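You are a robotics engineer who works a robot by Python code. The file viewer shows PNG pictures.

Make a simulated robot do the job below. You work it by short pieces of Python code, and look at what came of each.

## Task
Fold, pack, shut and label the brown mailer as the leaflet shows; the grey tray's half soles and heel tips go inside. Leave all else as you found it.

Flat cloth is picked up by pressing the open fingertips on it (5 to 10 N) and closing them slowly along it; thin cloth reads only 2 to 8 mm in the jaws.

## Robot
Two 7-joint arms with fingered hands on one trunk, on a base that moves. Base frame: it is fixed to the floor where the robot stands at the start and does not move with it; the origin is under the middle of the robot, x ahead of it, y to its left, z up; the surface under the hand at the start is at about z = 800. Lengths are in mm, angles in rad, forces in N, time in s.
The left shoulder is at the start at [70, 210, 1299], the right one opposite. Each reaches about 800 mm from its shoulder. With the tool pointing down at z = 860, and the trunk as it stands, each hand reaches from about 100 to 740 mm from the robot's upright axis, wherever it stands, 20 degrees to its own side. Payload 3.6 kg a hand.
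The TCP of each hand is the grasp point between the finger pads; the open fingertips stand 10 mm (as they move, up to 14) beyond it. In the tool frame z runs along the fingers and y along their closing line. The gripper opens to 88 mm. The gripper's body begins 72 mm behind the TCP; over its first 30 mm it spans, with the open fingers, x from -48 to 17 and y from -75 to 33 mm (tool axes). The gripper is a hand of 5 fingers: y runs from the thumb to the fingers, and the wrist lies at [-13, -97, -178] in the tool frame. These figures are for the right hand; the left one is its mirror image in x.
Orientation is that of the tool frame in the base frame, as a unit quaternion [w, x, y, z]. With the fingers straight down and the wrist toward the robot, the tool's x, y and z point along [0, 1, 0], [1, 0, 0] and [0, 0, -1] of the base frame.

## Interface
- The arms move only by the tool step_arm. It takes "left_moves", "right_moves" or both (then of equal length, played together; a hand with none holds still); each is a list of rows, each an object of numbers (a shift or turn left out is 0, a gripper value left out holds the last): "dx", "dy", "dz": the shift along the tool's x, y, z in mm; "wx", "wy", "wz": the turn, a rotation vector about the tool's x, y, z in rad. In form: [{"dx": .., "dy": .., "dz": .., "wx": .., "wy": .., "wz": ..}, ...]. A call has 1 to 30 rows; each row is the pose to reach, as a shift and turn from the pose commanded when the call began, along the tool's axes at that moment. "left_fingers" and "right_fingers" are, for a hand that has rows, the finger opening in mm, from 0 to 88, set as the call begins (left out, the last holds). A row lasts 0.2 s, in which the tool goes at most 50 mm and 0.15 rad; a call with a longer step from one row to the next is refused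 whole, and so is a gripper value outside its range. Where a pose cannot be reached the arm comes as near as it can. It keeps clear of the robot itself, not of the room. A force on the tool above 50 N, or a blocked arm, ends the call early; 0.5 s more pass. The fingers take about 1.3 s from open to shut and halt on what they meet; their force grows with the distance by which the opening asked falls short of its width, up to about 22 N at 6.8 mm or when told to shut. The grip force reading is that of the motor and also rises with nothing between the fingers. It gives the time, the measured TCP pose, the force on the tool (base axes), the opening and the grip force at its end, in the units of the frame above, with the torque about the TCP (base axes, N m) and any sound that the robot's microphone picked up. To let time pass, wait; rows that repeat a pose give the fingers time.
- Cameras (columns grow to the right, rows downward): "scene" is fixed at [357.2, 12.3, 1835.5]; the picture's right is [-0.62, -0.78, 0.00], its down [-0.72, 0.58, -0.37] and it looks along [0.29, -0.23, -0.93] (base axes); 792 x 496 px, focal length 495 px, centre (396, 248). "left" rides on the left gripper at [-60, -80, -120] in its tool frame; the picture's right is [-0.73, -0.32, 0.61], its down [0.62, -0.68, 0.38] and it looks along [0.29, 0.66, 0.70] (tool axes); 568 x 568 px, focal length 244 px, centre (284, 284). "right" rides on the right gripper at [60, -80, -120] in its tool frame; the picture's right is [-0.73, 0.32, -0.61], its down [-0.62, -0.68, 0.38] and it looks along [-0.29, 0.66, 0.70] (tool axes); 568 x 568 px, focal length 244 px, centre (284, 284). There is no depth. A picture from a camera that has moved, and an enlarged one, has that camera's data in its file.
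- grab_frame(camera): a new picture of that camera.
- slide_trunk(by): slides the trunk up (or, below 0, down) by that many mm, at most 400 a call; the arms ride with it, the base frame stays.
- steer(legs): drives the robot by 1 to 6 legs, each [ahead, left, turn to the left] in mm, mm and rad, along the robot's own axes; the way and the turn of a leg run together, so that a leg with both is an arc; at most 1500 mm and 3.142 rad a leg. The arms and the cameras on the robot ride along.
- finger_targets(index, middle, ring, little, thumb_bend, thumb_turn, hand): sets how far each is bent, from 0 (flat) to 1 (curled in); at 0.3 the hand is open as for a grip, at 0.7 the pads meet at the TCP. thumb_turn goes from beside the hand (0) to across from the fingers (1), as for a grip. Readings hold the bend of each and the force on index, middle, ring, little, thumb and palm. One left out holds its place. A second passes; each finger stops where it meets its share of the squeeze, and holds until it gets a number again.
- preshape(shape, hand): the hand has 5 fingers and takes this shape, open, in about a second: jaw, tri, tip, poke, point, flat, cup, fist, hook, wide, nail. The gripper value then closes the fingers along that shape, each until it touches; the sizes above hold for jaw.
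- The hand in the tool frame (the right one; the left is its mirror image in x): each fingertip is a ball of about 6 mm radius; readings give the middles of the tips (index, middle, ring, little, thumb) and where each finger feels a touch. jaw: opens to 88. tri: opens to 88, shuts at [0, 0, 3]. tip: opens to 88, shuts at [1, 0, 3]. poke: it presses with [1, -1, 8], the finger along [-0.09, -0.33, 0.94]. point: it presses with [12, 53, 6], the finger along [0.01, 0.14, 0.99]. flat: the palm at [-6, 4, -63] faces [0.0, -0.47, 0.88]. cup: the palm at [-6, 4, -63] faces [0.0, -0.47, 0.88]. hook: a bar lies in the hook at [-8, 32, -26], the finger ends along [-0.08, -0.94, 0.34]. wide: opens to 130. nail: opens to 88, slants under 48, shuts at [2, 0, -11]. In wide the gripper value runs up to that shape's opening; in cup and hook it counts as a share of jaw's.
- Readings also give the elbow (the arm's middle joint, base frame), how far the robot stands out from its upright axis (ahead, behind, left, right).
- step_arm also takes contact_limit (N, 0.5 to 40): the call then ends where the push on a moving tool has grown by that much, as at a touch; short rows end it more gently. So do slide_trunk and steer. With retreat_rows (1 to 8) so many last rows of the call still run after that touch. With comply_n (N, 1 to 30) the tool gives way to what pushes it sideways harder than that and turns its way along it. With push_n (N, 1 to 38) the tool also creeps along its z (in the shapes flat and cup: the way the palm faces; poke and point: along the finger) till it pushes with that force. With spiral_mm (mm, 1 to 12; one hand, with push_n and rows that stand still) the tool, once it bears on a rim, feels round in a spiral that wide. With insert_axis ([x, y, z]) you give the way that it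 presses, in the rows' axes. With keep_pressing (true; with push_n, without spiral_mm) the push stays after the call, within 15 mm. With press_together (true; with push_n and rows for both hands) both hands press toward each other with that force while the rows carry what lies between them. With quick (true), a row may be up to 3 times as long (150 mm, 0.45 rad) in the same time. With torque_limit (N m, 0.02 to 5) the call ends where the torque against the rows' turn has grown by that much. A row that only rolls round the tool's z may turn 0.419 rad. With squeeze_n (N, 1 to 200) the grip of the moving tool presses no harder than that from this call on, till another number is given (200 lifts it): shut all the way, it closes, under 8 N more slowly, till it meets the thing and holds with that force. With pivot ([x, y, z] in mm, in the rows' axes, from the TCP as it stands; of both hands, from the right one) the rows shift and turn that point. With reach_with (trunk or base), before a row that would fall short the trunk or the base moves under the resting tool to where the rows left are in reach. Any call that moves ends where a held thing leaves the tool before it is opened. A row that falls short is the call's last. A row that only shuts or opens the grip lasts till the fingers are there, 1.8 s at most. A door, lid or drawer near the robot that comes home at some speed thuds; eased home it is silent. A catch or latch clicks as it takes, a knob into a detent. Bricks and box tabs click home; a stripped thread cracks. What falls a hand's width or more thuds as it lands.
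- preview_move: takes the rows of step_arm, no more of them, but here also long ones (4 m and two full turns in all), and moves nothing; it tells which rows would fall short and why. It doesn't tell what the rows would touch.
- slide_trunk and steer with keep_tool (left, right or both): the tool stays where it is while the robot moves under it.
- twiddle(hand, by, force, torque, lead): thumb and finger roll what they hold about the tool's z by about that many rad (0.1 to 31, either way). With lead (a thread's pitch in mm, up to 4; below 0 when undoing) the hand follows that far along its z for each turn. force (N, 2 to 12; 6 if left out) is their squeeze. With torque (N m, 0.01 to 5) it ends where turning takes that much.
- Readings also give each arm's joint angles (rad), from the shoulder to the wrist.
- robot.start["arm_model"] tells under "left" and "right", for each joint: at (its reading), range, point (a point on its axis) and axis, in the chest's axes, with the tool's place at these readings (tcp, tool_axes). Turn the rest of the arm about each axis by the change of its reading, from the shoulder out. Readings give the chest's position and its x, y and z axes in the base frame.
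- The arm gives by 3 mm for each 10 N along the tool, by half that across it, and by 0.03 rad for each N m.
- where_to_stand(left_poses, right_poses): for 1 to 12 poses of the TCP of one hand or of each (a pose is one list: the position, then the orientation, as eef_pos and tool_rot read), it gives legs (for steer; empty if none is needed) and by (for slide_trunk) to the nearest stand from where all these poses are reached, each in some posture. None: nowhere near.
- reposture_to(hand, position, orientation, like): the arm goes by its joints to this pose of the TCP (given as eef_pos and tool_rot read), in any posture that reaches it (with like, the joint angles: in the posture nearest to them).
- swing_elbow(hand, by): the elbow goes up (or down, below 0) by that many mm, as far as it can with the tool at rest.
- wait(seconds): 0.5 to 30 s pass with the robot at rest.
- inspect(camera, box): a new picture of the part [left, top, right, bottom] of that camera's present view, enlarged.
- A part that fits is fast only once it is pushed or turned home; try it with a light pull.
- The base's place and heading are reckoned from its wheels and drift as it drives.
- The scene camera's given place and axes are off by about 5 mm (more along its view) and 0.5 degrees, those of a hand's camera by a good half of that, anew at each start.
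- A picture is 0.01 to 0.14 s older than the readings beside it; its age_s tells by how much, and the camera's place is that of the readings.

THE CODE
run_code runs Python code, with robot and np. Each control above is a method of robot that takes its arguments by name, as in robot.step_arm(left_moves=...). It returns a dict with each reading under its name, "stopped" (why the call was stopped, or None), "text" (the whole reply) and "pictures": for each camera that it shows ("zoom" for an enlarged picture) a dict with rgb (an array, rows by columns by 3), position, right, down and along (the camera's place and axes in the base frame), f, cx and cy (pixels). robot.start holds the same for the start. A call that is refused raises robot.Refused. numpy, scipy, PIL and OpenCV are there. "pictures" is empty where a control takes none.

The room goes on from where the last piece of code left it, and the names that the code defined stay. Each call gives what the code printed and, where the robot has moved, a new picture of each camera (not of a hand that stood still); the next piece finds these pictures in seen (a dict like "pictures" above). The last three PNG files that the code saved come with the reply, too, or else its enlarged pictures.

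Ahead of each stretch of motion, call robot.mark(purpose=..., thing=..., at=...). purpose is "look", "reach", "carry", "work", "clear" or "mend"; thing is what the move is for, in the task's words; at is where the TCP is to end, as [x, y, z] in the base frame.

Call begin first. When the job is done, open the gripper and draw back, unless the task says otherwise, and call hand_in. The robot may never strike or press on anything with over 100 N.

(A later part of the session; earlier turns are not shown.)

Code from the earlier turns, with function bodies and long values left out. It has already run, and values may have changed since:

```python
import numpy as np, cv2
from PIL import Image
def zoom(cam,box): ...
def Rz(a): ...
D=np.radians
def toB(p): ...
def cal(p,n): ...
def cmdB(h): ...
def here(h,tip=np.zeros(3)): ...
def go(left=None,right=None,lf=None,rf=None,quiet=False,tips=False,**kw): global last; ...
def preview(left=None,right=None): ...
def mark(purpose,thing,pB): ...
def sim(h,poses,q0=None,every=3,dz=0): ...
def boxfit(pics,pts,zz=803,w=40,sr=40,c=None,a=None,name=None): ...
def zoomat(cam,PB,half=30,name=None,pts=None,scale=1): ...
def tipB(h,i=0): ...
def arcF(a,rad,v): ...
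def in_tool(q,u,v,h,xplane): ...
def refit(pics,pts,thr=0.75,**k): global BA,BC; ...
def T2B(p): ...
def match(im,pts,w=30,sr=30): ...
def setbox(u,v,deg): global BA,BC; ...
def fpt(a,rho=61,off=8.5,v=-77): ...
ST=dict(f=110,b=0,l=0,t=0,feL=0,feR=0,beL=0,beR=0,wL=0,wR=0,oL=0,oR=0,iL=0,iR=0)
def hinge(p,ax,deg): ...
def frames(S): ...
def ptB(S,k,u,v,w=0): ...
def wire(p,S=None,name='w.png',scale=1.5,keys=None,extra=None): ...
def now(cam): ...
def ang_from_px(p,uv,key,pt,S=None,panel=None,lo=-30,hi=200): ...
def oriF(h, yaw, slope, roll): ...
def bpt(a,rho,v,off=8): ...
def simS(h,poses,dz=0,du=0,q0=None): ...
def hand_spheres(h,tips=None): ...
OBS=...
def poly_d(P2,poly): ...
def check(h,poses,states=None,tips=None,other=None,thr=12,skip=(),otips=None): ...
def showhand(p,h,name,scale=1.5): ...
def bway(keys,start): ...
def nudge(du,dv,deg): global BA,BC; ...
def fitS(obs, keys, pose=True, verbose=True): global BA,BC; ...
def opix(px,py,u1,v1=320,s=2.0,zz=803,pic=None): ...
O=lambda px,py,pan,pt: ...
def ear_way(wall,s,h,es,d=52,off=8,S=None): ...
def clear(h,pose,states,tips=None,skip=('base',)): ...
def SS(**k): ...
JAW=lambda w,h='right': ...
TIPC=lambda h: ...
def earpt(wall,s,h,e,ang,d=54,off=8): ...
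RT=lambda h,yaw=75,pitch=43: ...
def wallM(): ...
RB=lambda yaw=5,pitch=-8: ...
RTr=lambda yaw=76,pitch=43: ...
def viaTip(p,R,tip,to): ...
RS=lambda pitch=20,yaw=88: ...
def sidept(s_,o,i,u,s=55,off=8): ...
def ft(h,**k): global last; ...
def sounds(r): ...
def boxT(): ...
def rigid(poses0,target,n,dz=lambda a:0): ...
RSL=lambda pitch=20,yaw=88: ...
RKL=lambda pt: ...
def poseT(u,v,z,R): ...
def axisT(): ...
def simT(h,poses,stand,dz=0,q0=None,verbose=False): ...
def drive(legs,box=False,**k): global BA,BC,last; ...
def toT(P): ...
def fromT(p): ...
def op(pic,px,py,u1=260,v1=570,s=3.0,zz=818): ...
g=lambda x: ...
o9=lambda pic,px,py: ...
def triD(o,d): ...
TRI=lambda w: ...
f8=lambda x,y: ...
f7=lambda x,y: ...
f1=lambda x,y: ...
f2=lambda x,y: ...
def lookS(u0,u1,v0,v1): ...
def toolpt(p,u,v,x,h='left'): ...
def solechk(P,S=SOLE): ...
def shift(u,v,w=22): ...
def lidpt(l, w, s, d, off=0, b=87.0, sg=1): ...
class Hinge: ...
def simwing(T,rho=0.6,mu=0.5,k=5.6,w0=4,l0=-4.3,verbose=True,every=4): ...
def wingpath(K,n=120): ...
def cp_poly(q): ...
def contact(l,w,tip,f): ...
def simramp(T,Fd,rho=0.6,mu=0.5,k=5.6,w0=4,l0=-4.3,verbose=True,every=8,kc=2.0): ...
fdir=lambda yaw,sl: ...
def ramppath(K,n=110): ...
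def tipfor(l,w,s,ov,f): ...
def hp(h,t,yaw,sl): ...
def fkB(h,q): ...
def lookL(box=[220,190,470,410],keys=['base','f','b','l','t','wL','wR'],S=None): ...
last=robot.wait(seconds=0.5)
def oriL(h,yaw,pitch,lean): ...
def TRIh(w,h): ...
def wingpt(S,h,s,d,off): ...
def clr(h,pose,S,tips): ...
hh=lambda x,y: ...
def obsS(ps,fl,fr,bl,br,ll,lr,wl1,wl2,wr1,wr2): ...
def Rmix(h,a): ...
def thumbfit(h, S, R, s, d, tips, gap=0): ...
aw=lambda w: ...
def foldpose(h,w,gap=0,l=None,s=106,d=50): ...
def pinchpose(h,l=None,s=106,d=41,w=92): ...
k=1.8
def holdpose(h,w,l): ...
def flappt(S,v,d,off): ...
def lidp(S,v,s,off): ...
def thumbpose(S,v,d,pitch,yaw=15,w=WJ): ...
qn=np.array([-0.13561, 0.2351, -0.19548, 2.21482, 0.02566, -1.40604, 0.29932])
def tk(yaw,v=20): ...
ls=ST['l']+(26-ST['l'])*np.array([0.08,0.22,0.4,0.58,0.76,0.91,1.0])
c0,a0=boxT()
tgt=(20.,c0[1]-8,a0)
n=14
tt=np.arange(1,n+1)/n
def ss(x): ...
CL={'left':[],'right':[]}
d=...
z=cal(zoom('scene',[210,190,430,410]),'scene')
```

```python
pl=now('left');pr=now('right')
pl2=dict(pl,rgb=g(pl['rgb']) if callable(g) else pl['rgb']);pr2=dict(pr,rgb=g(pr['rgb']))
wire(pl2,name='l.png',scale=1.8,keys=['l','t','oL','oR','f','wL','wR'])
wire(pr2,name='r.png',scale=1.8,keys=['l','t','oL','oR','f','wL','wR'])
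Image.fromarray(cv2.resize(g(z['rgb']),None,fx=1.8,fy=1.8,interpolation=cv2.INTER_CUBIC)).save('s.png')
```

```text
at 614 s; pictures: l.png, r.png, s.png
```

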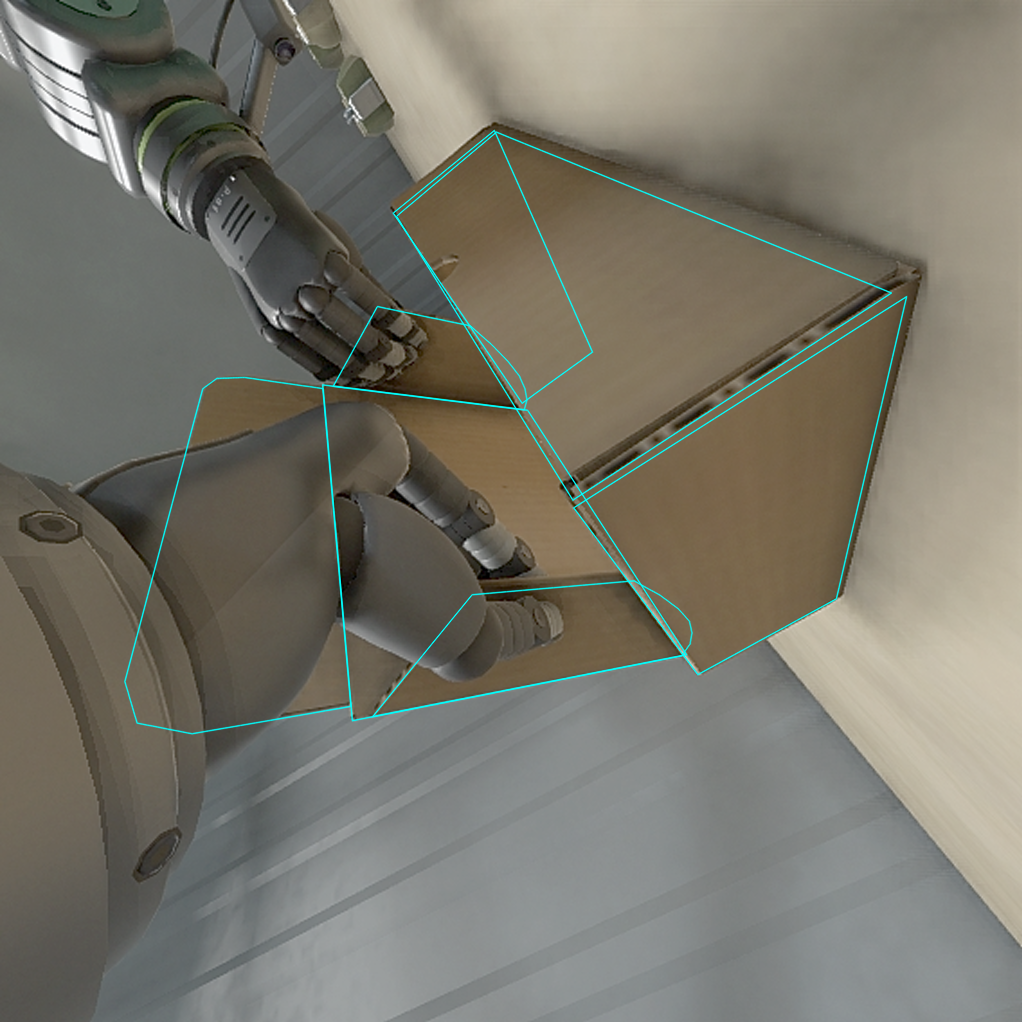

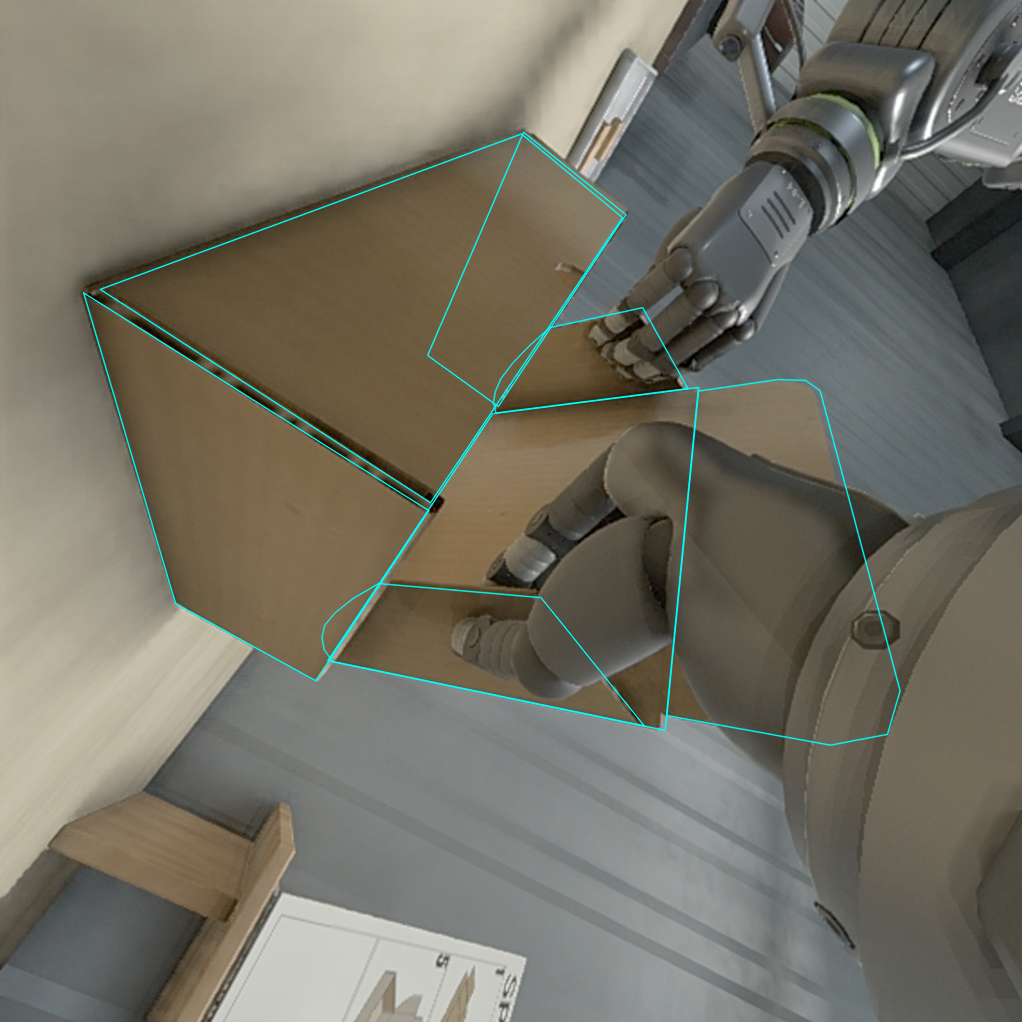

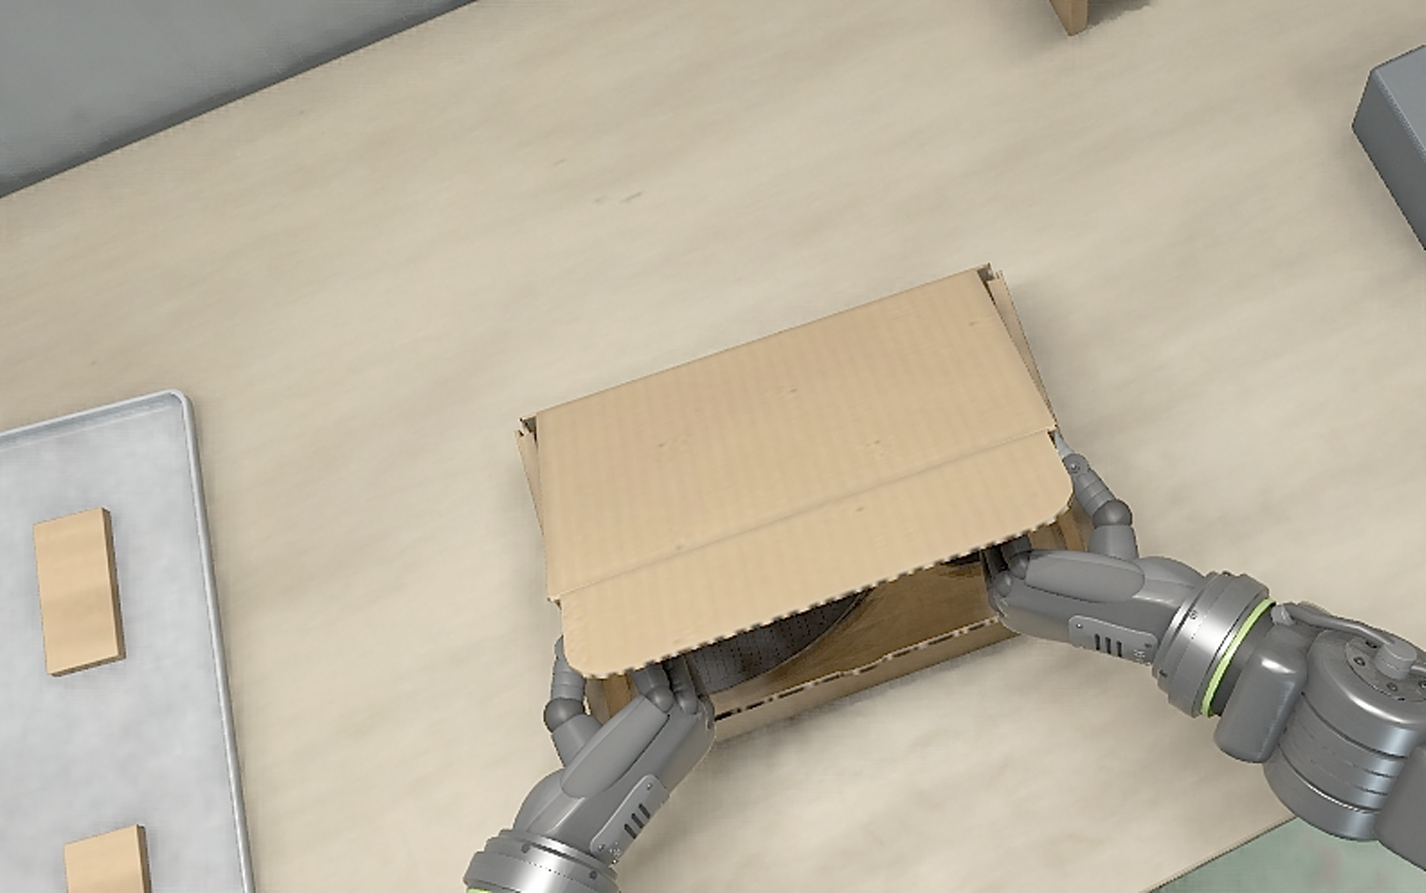

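```python
mark('clear','lid wings',cmdB('right')[0])
r=go([cmdB('left')]*2,[cmdB('right')]*2,lf=48,rf=48,squeeze_n=200,tips=True)
z=cal(zoom('scene',[210,190,430,410]),'scene')
wire(z,name='w.png',scale=1.8,keys=['l','t'])
```

```text
t=616.1 stopped=None
 left: pB=[-27.8 100.9 907.2] fB=[-0.2  0.2 -0.3] w=48.4 ff=[0.1, 0.0, 0.0, 0.0, 0.0, 0.0] q=[ 0.94  0.83 -2.03  1.92 -1.31 -0.8   0.83]
   tipsB=[(-26.4, 71.8, 901.5), (-22.7, 70.3, 915.7), (-24.1, 71.4, 929.7), (-32.2, 68.9, 944.2), (-25.1, 131.4, 905.8)]
 right: pB=[-24.1 -98.5 908.3] fB=[ 0.3 -0.6  0.3] w=47.4 ff=[0.0, 0.0, 0.0, 0.1, 0.0, 0.0] q=[-0.37  0.49 -0.44  2.02 -0.5  -0.06 -0.71]
   tipsB=[(-20.7, -68.7, 902.4), (-19.7, -68.6, 917.4), (-19.5, -67.8, 930.3), (-28.0, -66.5, 945.6), (-22.4, -129.7, 907.9)]
  left_mean force: [-0.09, 0.8, 0.73]
  right_mean force: [-0.18, -0.44, 0.1]
  left joints allow a turn about the tool's z of: [1.92, -2.967]
  right joints allow a turn about the tool's z of: [1.396, -1.396]
at 616 s; pictures: scene, right, left, w.png
```

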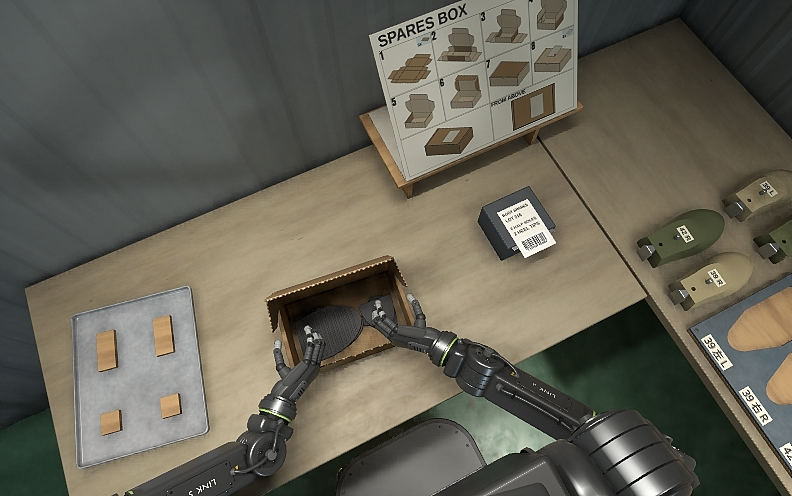

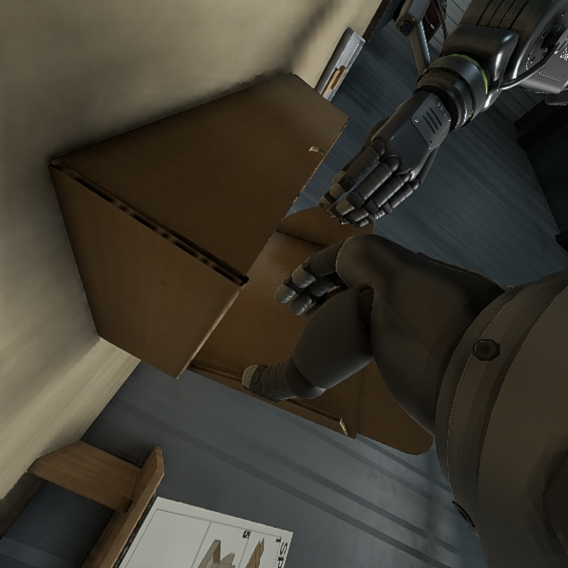

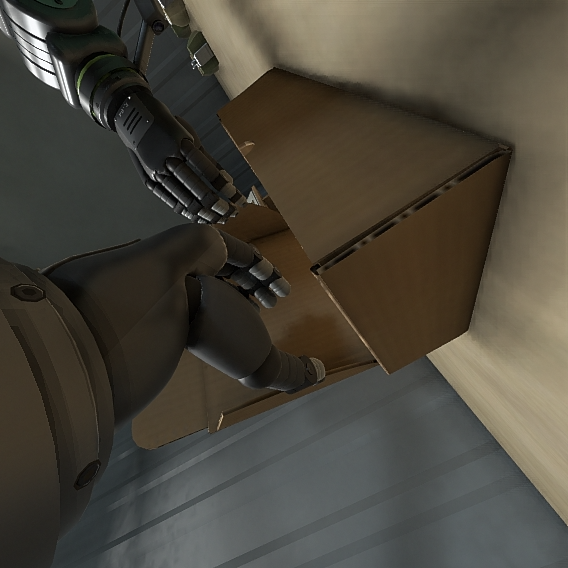

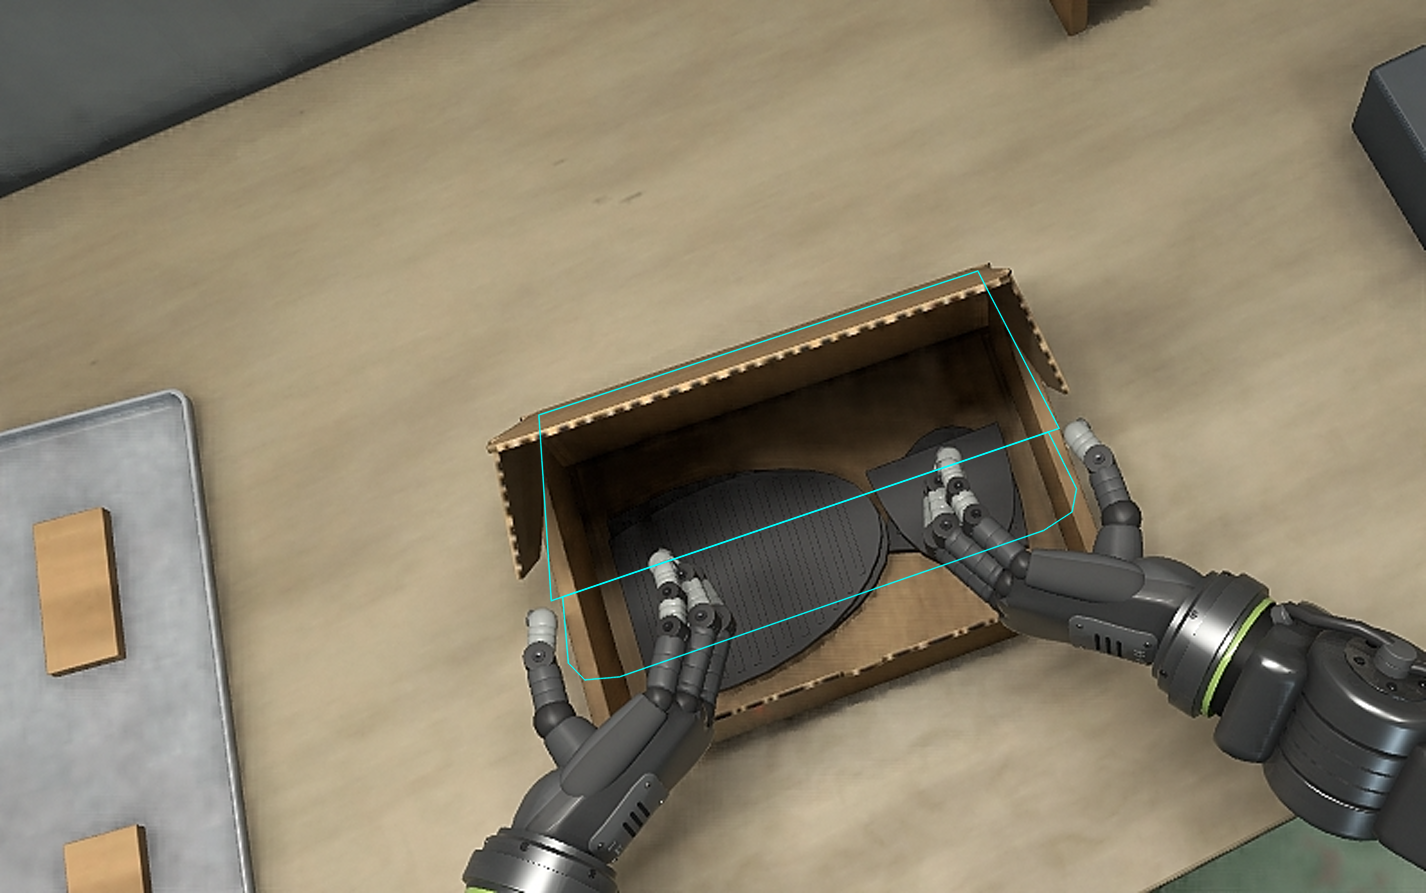

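```python
pl=now('left');pr=now('right')
obs=[(z,(489/k,445/k),'l',(311.7,115)),(z,(1011/k,270/k),'l',(311.7,-115)),(z,(521/k,577/k),'wL',(283.5,176)),(z,(1066/k,392/k),'wR',(283.5,-176)),
 (pr,(356,435),'l',(311.7,-115)),(pl,(208,432),'l',(311.7,115))]
ST.update(l=20,wL=80,wR=80)
fitS(obs,['l','wL','wR'],pose=False)
wire(z,name='w.png',scale=1.8,keys=['l','t','wL','wR'])
pl2=dict(pl,rgb=g(pl['rgb']));pr2=dict(pr,rgb=g(pr['rgb']))
wire(pl2,name='l.png',scale=1.8,keys=['l','t','wL','wR'])
wire(pr2,name='r.png',scale=1.8,keys=['l','t','wL','wR'])
```

```text
{'l': 24.0, 'wL': 79.9, 'wR': 81.3} res mm [1.5 1.2 0.3 1.1 5.3 2.5]
at 616 s; pictures: w.png, l.png, r.png
```

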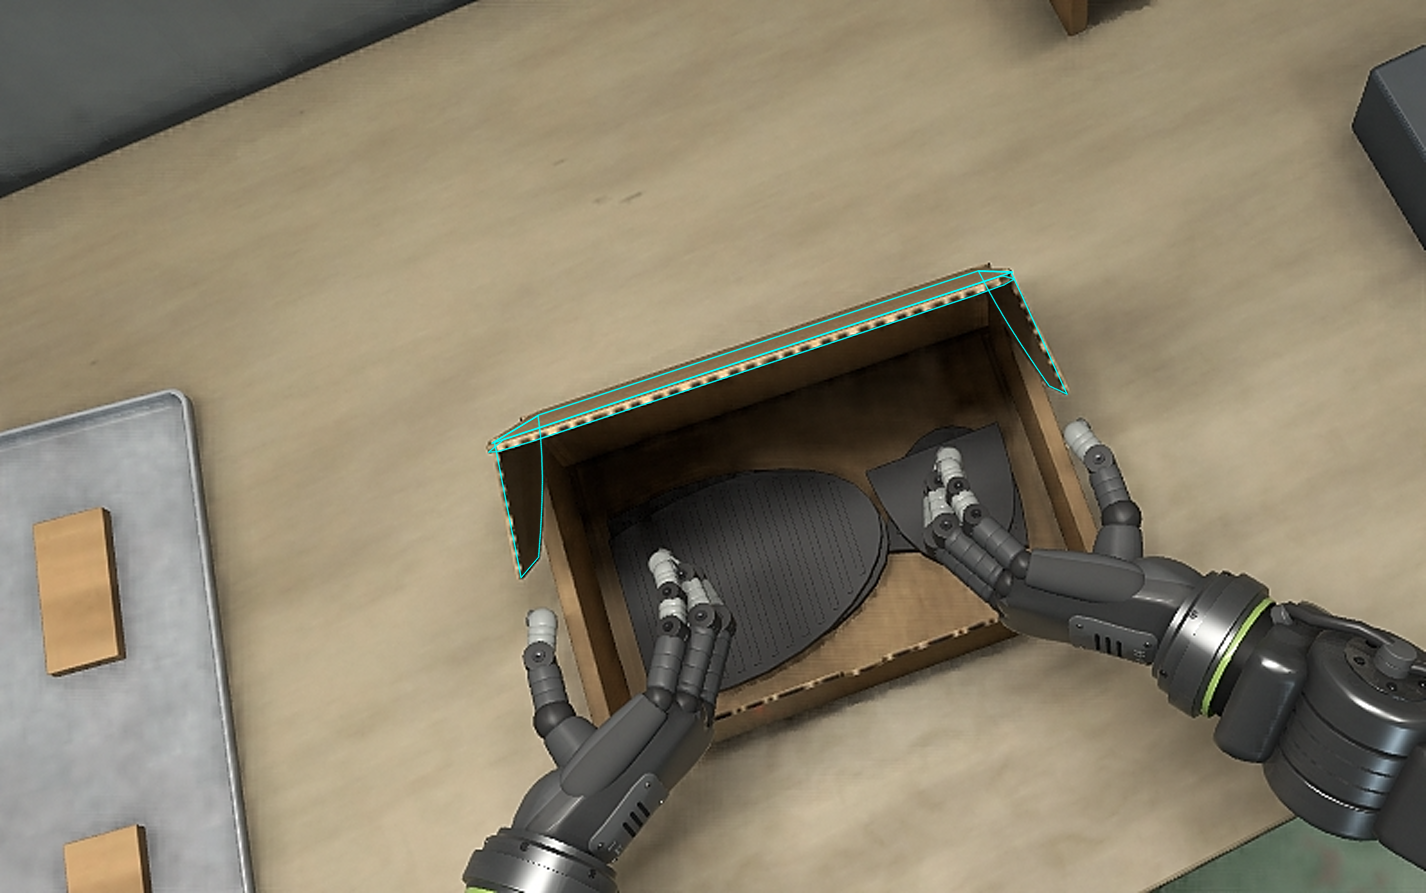

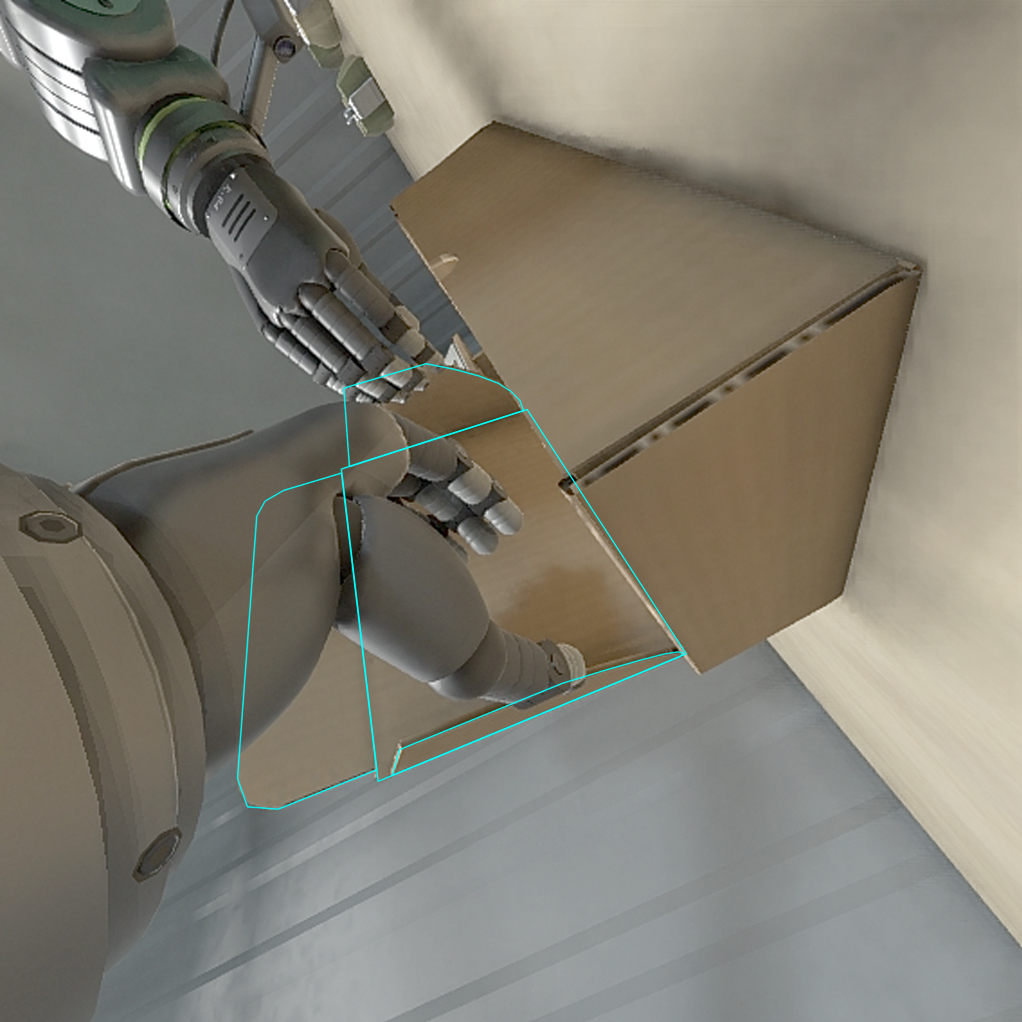

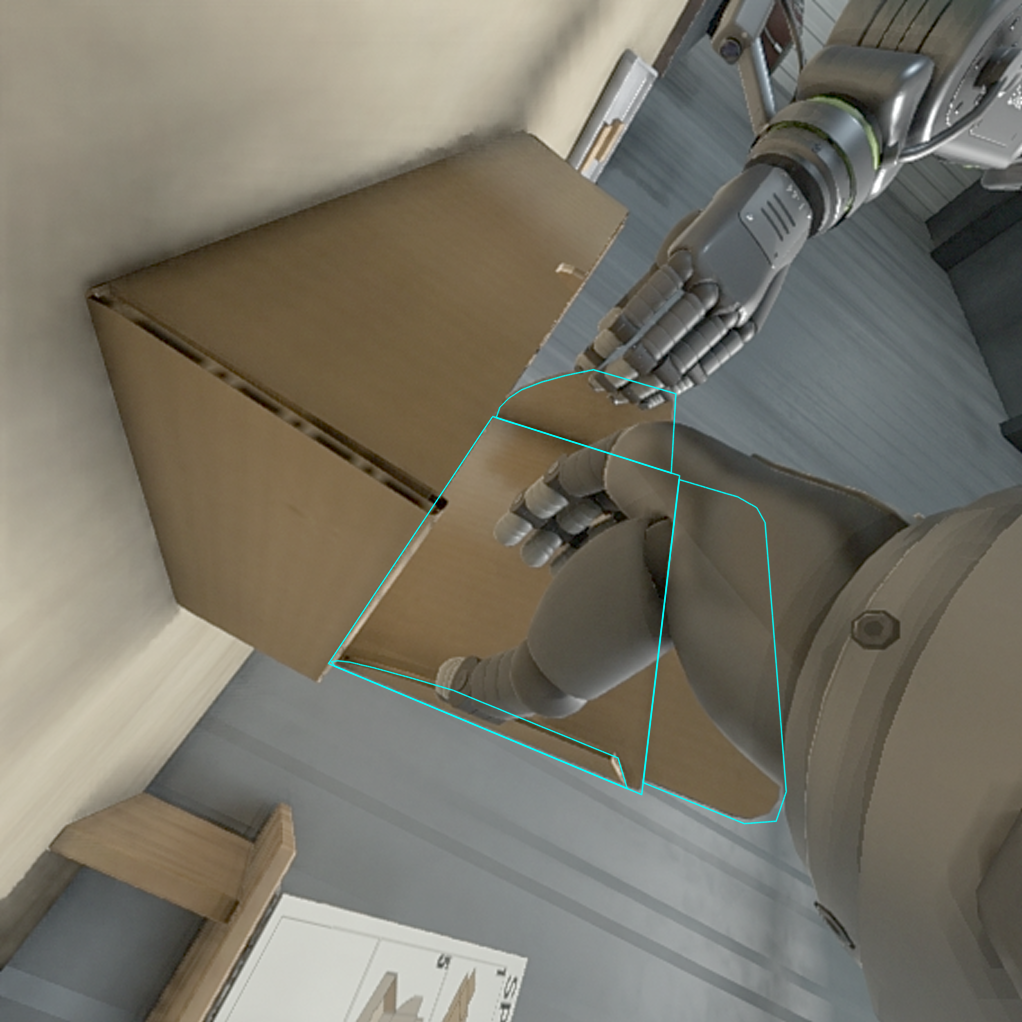

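```python
a=zoom('scene',[255,275,315,335])['rgb']; b=zoom('scene',[365,245,425,305])['rgb']
Image.fromarray(np.vstack([g(a),g(b)])).save('a.png')
a=zoom('left',[300,310,420,430])['rgb']; b=zoom('right',[150,320,270,440])['rgb']
Image.fromarray(np.hstack([g(a),g(b)])).save('b.png')
a=zoom('left',[220,170,320,270])['rgb']; b=zoom('right',[250,170,350,270])['rgb']
Image.fromarray(np.hstack([g(a),g(b)])).save('c.png')
```

```text
at 616 s; pictures: a.png, b.png, c.png
```

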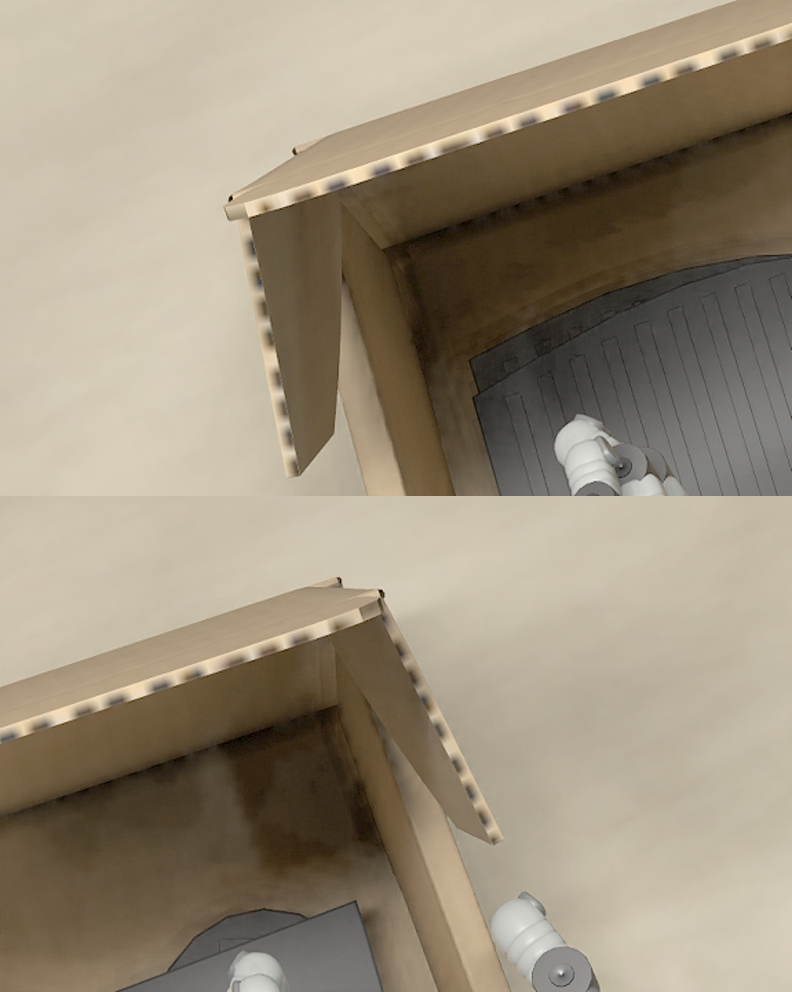

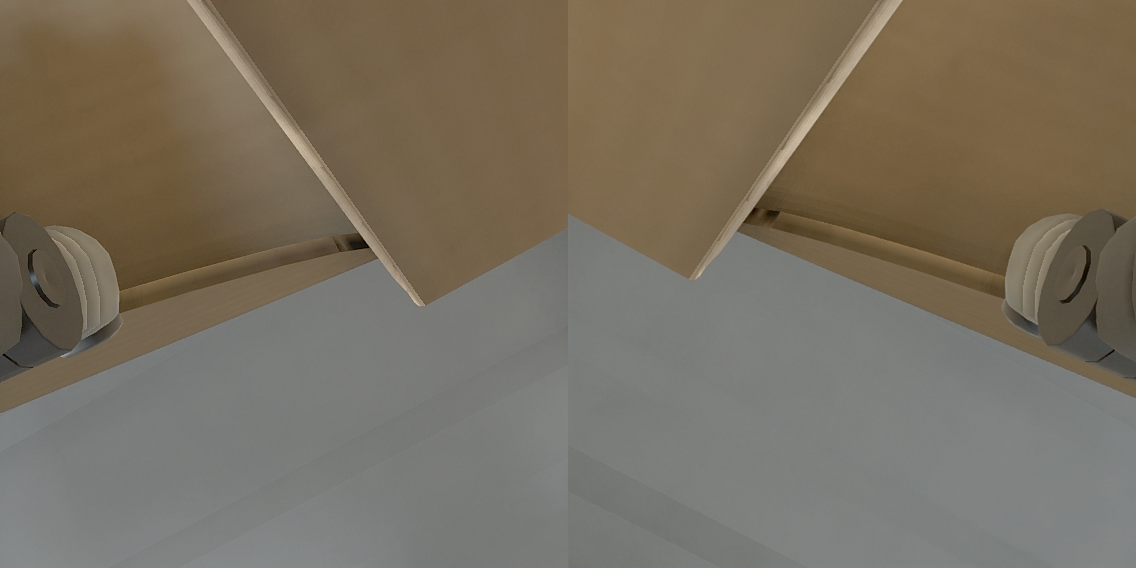

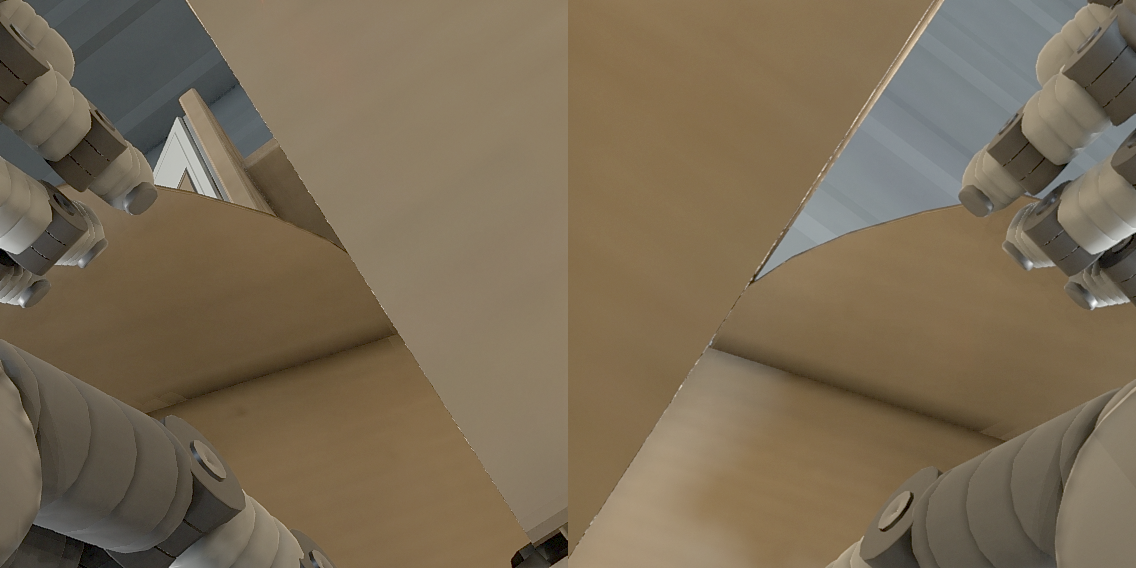

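```python
ST.update(l=24,t=1.5)
def stoppose(yaw,pitch,lean,v,z=860,gap=0):
    R=oriL('right',yaw,pitch,lean); T=JAW(0,'right')@R.T
    p=np.array([0,v,z])-0.5*(T[0]+T[4])*[0,1,1]
    # nearest tip to the back wall
    ub=81.5+(z-801.5)*np.cos(D(ST['b']))/np.sin(D(ST['b']))+1.5
    p[0]=ub+gap+max(6.3-T[0][0],7-T[4][0],6.3-T[1][0]); return p,R
for yaw,pitch,lean,v in[(90,20,-15,-70),(90,30,-15,-70),(80,20,-20,-70),(70,20,-25,-70),(60,20,-25,-80),(90,10,-20,-60),(100,15,-15,-60),(90,30,-5,-70)]:
    P_=stoppose(yaw,pitch,lean,v); print((yaw,pitch,lean,v),P_[0].round(1),'wrist',(P_[0]+P_[1]@[-13,-97,-178]).round(),'cam',(P_[0]+P_[1]@[60,-80,-120]).round())
    check('right',[P_],tips=JAW(0,'right'),thr=40)
    for dz in(0,50): simS('right',[P_]*3,dz=dz,q0=np.array([0.2,0.9,-0.5,2.0,0.97,-1.0,-0.72]))
print(last['chest position'],toB(last['chest position']))
```

```text
(90, 20, -15, -70) [ 96.5 -70.9 861.6] wrist [ 144. -223.  988.] cam [  61. -187.  960.]
right 1 rows: {'stand': (28.3, 0, 'wrist'), 'b': (-0.1, 0, 'index tip'), 'l': (2.6, 0, 'index'), 'beR': (24.2, 0, 'thumb'), 'wR': (20.4, 0, 'thumb'), 'oR': (25.8, 0, 'thumb'), 'sR': (26.1, 0, 'thumb'), 'iR': (26.1, 0, 'thumb')}
right dz 0 du 0 err [0. 0.] min [ 0.84  0.33 -0.95  0.65  1.9  -1.3  -1.47] max [ 0.87  0.35 -0.85  0.65  2.   -1.27 -1.46]
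right dz 50 du 0 err [12.15  0.01] min [ 0.96  0.09 -0.64  0.03  1.71 -1.37 -1.83] max [ 0.96  0.09 -0.63  0.03  1.72 -1.37 -1.83]
(90, 30, -15, -70) [ 96.2 -71.2 861.4] wrist [ 136. -244.  960.] cam [  55. -201.  939.]
right 1 rows: {'stand': (38.4, 0, 'wrist'), 'b': (-0.1, 0, 'index tip'), 'l': (3.8, 0, 'index tip'), 'beR': (19.0, 0, 'thumb'), 'wR': (16.8, 0, 'thumb'), 'oR': (19.3, 0, 'thumb'), 'sR': (21.8, 0, 'thumb'), 'iR': (21.8, 0, 'thumb')}
right dz 0 du 0 err [0. 0.] min [ 0.81  0.29 -0.78  0.51  1.97 -1.37 -1.62] max [ 0.82  0.3  -0.72  0.51  2.04 -1.35 -1.62]
right dz 50 du 0 err [17.55  0.02] min [ 0.91  0.13 -0.57  0.04  1.82 -1.41 -1.9 ] max [ 0.91  0.13 -0.56  0.04  1.84 -1.41 -1.9 ]
(80, 20, -20, -70) [ 95.2 -71.3 861.4] wrist [ 128. -223.  992.] cam [  50. -175.  969.]
right 1 rows: {'b': (-0.1, 0, 'index tip'), 'l': (4.7, 0, 'index tip'), 'beR': (19.7, 0, 'thumb'), 'wR': (15.3, 0, 'thumb'), 'oR': (21.1, 0, 'thumb'), 'sR': (21.1, 0, 'thumb'), 'iR': (21.1, 0, 'thumb')}
right dz 0 du 0 err [0. 0.] min [ 0.76  0.39 -0.9   0.84  1.8  -1.19 -1.2 ] max [ 0.79  0.42 -0.79  0.84  1.9  -1.15 -1.19]
right dz 50 du 0 err [0. 0.] min [ 0.81  0.22 -0.76  0.43  1.74 -1.24 -1.46] max [ 0.82  0.23 -0.68  0.43  1.81 -1.22 -1.46]
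(70, 20, -25, -70) [ 95.3 -71.7 861.3] wrist [ 116. -219. 1000.] cam [  44. -160.  979.]
right 1 rows: {'b': (0.1, 0, 'thumb tip'), 'l': (5.4, 0, 'thumb'), 'beR': (17.5, 0, 'thumb'), 'wR': (12.4, 0, 'thumb'), 'oR': (18.8, 0, 'thumb'), 'sR': (18.3, 0, 'thumb'), 'iR': (18.3, 0, 'thumb')}
right dz 0 du 0 err [0. 0.] min [ 0.7   0.43 -0.88  0.98  1.67 -1.1  -0.91] max [ 0.75  0.47 -0.76  0.98  1.78 -1.05 -0.9 ]
right dz 50 du 0 err [0. 0.] min [ 0.71  0.3  -0.79  0.69  1.65 -1.11 -1.13] max [ 0.73  0.32 -0.68  0.69  1.75 -1.08 -1.12]
(60, 20, -25, -80) [ 96.1 -82.  861.4] wrist [  94. -220. 1010.] cam [  32. -153.  985.]
right 1 rows: {'b': (0.0, 0, 'thumb tip'), 'l': (2.5, 0, 'thumb'), 't': (38.9, 0, 'cam'), 'beR': (11.9, 0, 'thumb'), 'wR': (7.4, 0, 'thumb'), 'oR': (11.7, 0, 'thumb'), 'sR': (12.8, 0, 'thumb'), 'iR': (12.8, 0, 'thumb')}
right dz 0 du 0 err [0. 0.] min [ 0.62  0.48 -0.85  1.17  1.48 -1.01 -0.64] max [ 0.68  0.54 -0.7   1.17  1.59 -0.93 -0.64]
right dz 50 du 0 err [0. 0.] min [ 0.6   0.38 -0.76  0.95  1.48 -0.99 -0.83] max [ 0.63  0.42 -0.65  0.95  1.58 -0.94 -0.83]
(90, 10, -20, -60) [ 96.8 -60.4 861.5] wrist [ 163. -187. 1006.] cam [  76. -160.  980.]
right 1 rows: {'stand': (10.6, 0, 'wrist'), 'b': (-0.1, 0, 'index tip'), 'l': (2.4, 0, 'index'), 'beR': (37.4, 0, 'thumb'), 'wR': (31.8, 0, 'thumb'), 'oR': (39.4, 0, 'thumb'), 'sR': (38.0, 0, 'thumb'), 'iR': (38.0, 0, 'thumb')}
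right dz 0 du 0 err [0. 0.] min [ 0.97  0.22 -1.1   0.46  1.81 -1.37 -1.39] max [ 0.99  0.24 -0.96  0.46  1.95 -1.34 -1.38]
right dz 50 du 0 err [19.78  0.01] min [ 1.01  0.04 -0.75  0.03  1.6  -1.37 -1.65] max [ 1.01  0.04 -0.73  0.03  1.63 -1.37 -1.65]
(100, 15, -15, -60) [ 97.7 -60.2 861.7] wrist [ 171. -196.  994.] cam [  83. -177.  964.]
right 1 rows: {'stand': (0.3, 0, 'wrist'), 'b': (-0.1, 0, 'index tip'), 'l': (0.4, 0, 'index'), 'beR': (38.9, 0, 'thumb'), 'wR': (33.8, 0, 'thumb'), 'sR': (39.8, 0, 'thumb'), 'iR': (39.8, 0, 'thumb')}
right dz 0 du 0 err [4.67 0.01] min [ 1.11  0.14 -1.92  0.2   2.74 -1.41 -1.79] max [ 1.12  0.15 -1.8   0.2   2.86 -1.41 -1.78]
right dz 50 du 0 err [22.74  0.06] min [ 1.    0.06 -0.86  0.03  1.79 -1.41 -1.86] max [ 1.    0.06 -0.85  0.03  1.8  -1.41 -1.86]
(90, 30, -5, -70) [ 96.4 -71.2 861.9] wrist [ 119. -244.  966.] cam [  42. -201.  931.]
right 1 rows: {'b': (-0.1, 0, 'index tip'), 'l': (1.3, 0, 'index'), 'beR': (17.6, 0, 'thumb'), 'wR': (14.2, 0, 'thumb'), 'oR': (16.8, 0, 'thumb'), 'sR': (19.5, 0, 'thumb'), 'iR': (19.7, 0, 'thumb')}
right dz 0 du 0 err [0. 0.] min [ 0.7   0.38 -0.74  0.78  1.95 -1.24 -1.67] max [ 0.71  0.39 -0.69  0.78  2.   -1.22 -1.66]
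right dz 50 du 0 err [2.47 0.  ] min [ 0.86  0.15 -0.55  0.15  1.81 -1.36 -2.02] max [ 0.86  0.16 -0.51  0.15  1.84 -1.36 -2.02]
[179.7, 72.8, 1277.9] [-457.577  -30.853 1277.9  ]
at 616 s; pictures: none, as the robot has not moved
```

```python
STOP=stoppose(75,20,-24,-70,z=862,gap=0.5)
VF=-45; DF=47
def flappinch(l,t,delta,v=None,d=None,back=0):
    S=SS(l=l,t=t); phi=180-ST['b']-l; pitch=90-(phi-t)-delta
    R=oriL('left',0,0,pitch); return flappt(S,VF if v is None else v,DF if d is None else d,0)-R@[0,0,2.5+back],R
ts=np.linspace(1.5,92,13); Ls=24+6*ss((ts-1.5)/50); dl=25*(ts-1.5)/90.5
FF=[flappinch(l,t,x) for l,t,x in zip(Ls,ts,dl)]
for dz in(0,30,60): simS('left',FF,dz=dz,q0=qn)
q=sim('left',FF,q0=qn,dz=30,every=2)
check('left',FF,states=[SS(l=l,t=t) for l,t in zip(Ls,ts)],tips=JAW(3,'left'),other=[STOP],otips=JAW(0,'right'),thr=30)
for P_,l,t in list(zip(FF,Ls,ts))[::3]: print(P_[0].round(1),clr('left',P_,SS(l=l,t=t),JAW(3,'left')))
```

```text
left dz 0 du 0 err [0.06 0.  ] min [-0.07 -0.34 -1.16  1.35 -2.26 -1.39  0.32] max [ 0.15  0.16 -0.73  2.14 -0.66 -0.88  2.15]
left dz 30 du 0 err [0.04 0.  ] min [-0.07 -0.27 -1.17  1.19 -2.29 -1.41  0.41] max [ 0.16  0.15 -0.74  2.08 -0.65 -0.88  2.23]
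left dz 60 du 0 err [0.05 0.  ] min [-0.07 -0.2  -1.16  1.   -2.56 -1.41  0.49] max [ 0.12  0.15 -0.76  2.02 -0.65 -0.88  2.43]
0 [ 0.09 -0.27 -0.74  2.05 -0.65 -1.33  0.41] 0.0 0.0 elb [-357.   93. 1020.] wr [-155.  -32. 1190.]
2 [-0.   -0.11 -0.85  2.08 -0.83 -1.11  0.62] 0.0 0.0 elb [-390.  132. 1006.] wr [-193.  -32. 1145.]
4 [-0.06  0.03 -0.95  2.03 -1.19 -0.92  1.  ] 0.0 0.0 elb [-417.  172. 1000.] wr [-225.  -32. 1086.]
6 [-0.06  0.12 -1.03  1.89 -1.61 -0.9   1.46] 0.0 0.0 elb [-419.  198. 1000.] wr [-240.  -32. 1025.]
8 [ 0.02  0.15 -1.11  1.71 -1.9  -1.03  1.79] 0.0 0.0 elb [-400.  210. 1001.] wr [-238.  -32.  973.]
10 [ 0.09  0.13 -1.16  1.48 -2.11 -1.2   2.03] 0.0 0.0 elb [-378.  205. 1003.] wr [-226.  -32.  924.]
12 [ 0.16  0.05 -1.17  1.19 -2.29 -1.41  2.23] 0.0 0.0 elb [-354.  183. 1006.] wr [-203.  -32.  878.]
left 13 rows: {'table': (27.6, 12, 'wrist'), 't': (-1.9, 12, 'thumb tip')}
[   4.9  -45.  1065.6] {'fing': (-34.3, 'middle', 't'), 'thumbtip': (-1.0, 'thumb tip', 't'), 'thumb': (7.7, 'thumb', 't'), 'body': (37.2, 'palm', 't')}
[ -18.9  -45.  1050.3] {'fing': (-35.2, 'middle', 't'), 'thumbtip': (-1.1, 'thumb tip', 't'), 'thumb': (5.8, 'thumb', 't'), 'body': (37.3, 'palm', 't')}
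[ -37.7  -45.  1027. ] {'fing': (-49.0, 'middle', 't'), 'thumbtip': (-1.3, 'thumb tip', 't'), 'thumb': (3.9, 'thumb', 't'), 'body': (37.7, 'palm', 't')}
[ -39.6  -45.  1007.7] {'fing': (-50.4, 'middle', 't'), 'thumbtip': (-1.6, 'thumb tip', 't'), 'thumb': (2.0, 'thumb', 't'), 'body': (38.3, 'palm', 't')}
[-33.8 -45.  989.5] {'fing': (-51.3, 'middle', 't'), 'thumbtip': (-1.9, 'thumb tip', 't'), 'thumb': (0.2, 'thumb', 't'), 'body': (39.1, 'palm', 't')}
at 616 s; pictures: none, as the robot has not moved
```

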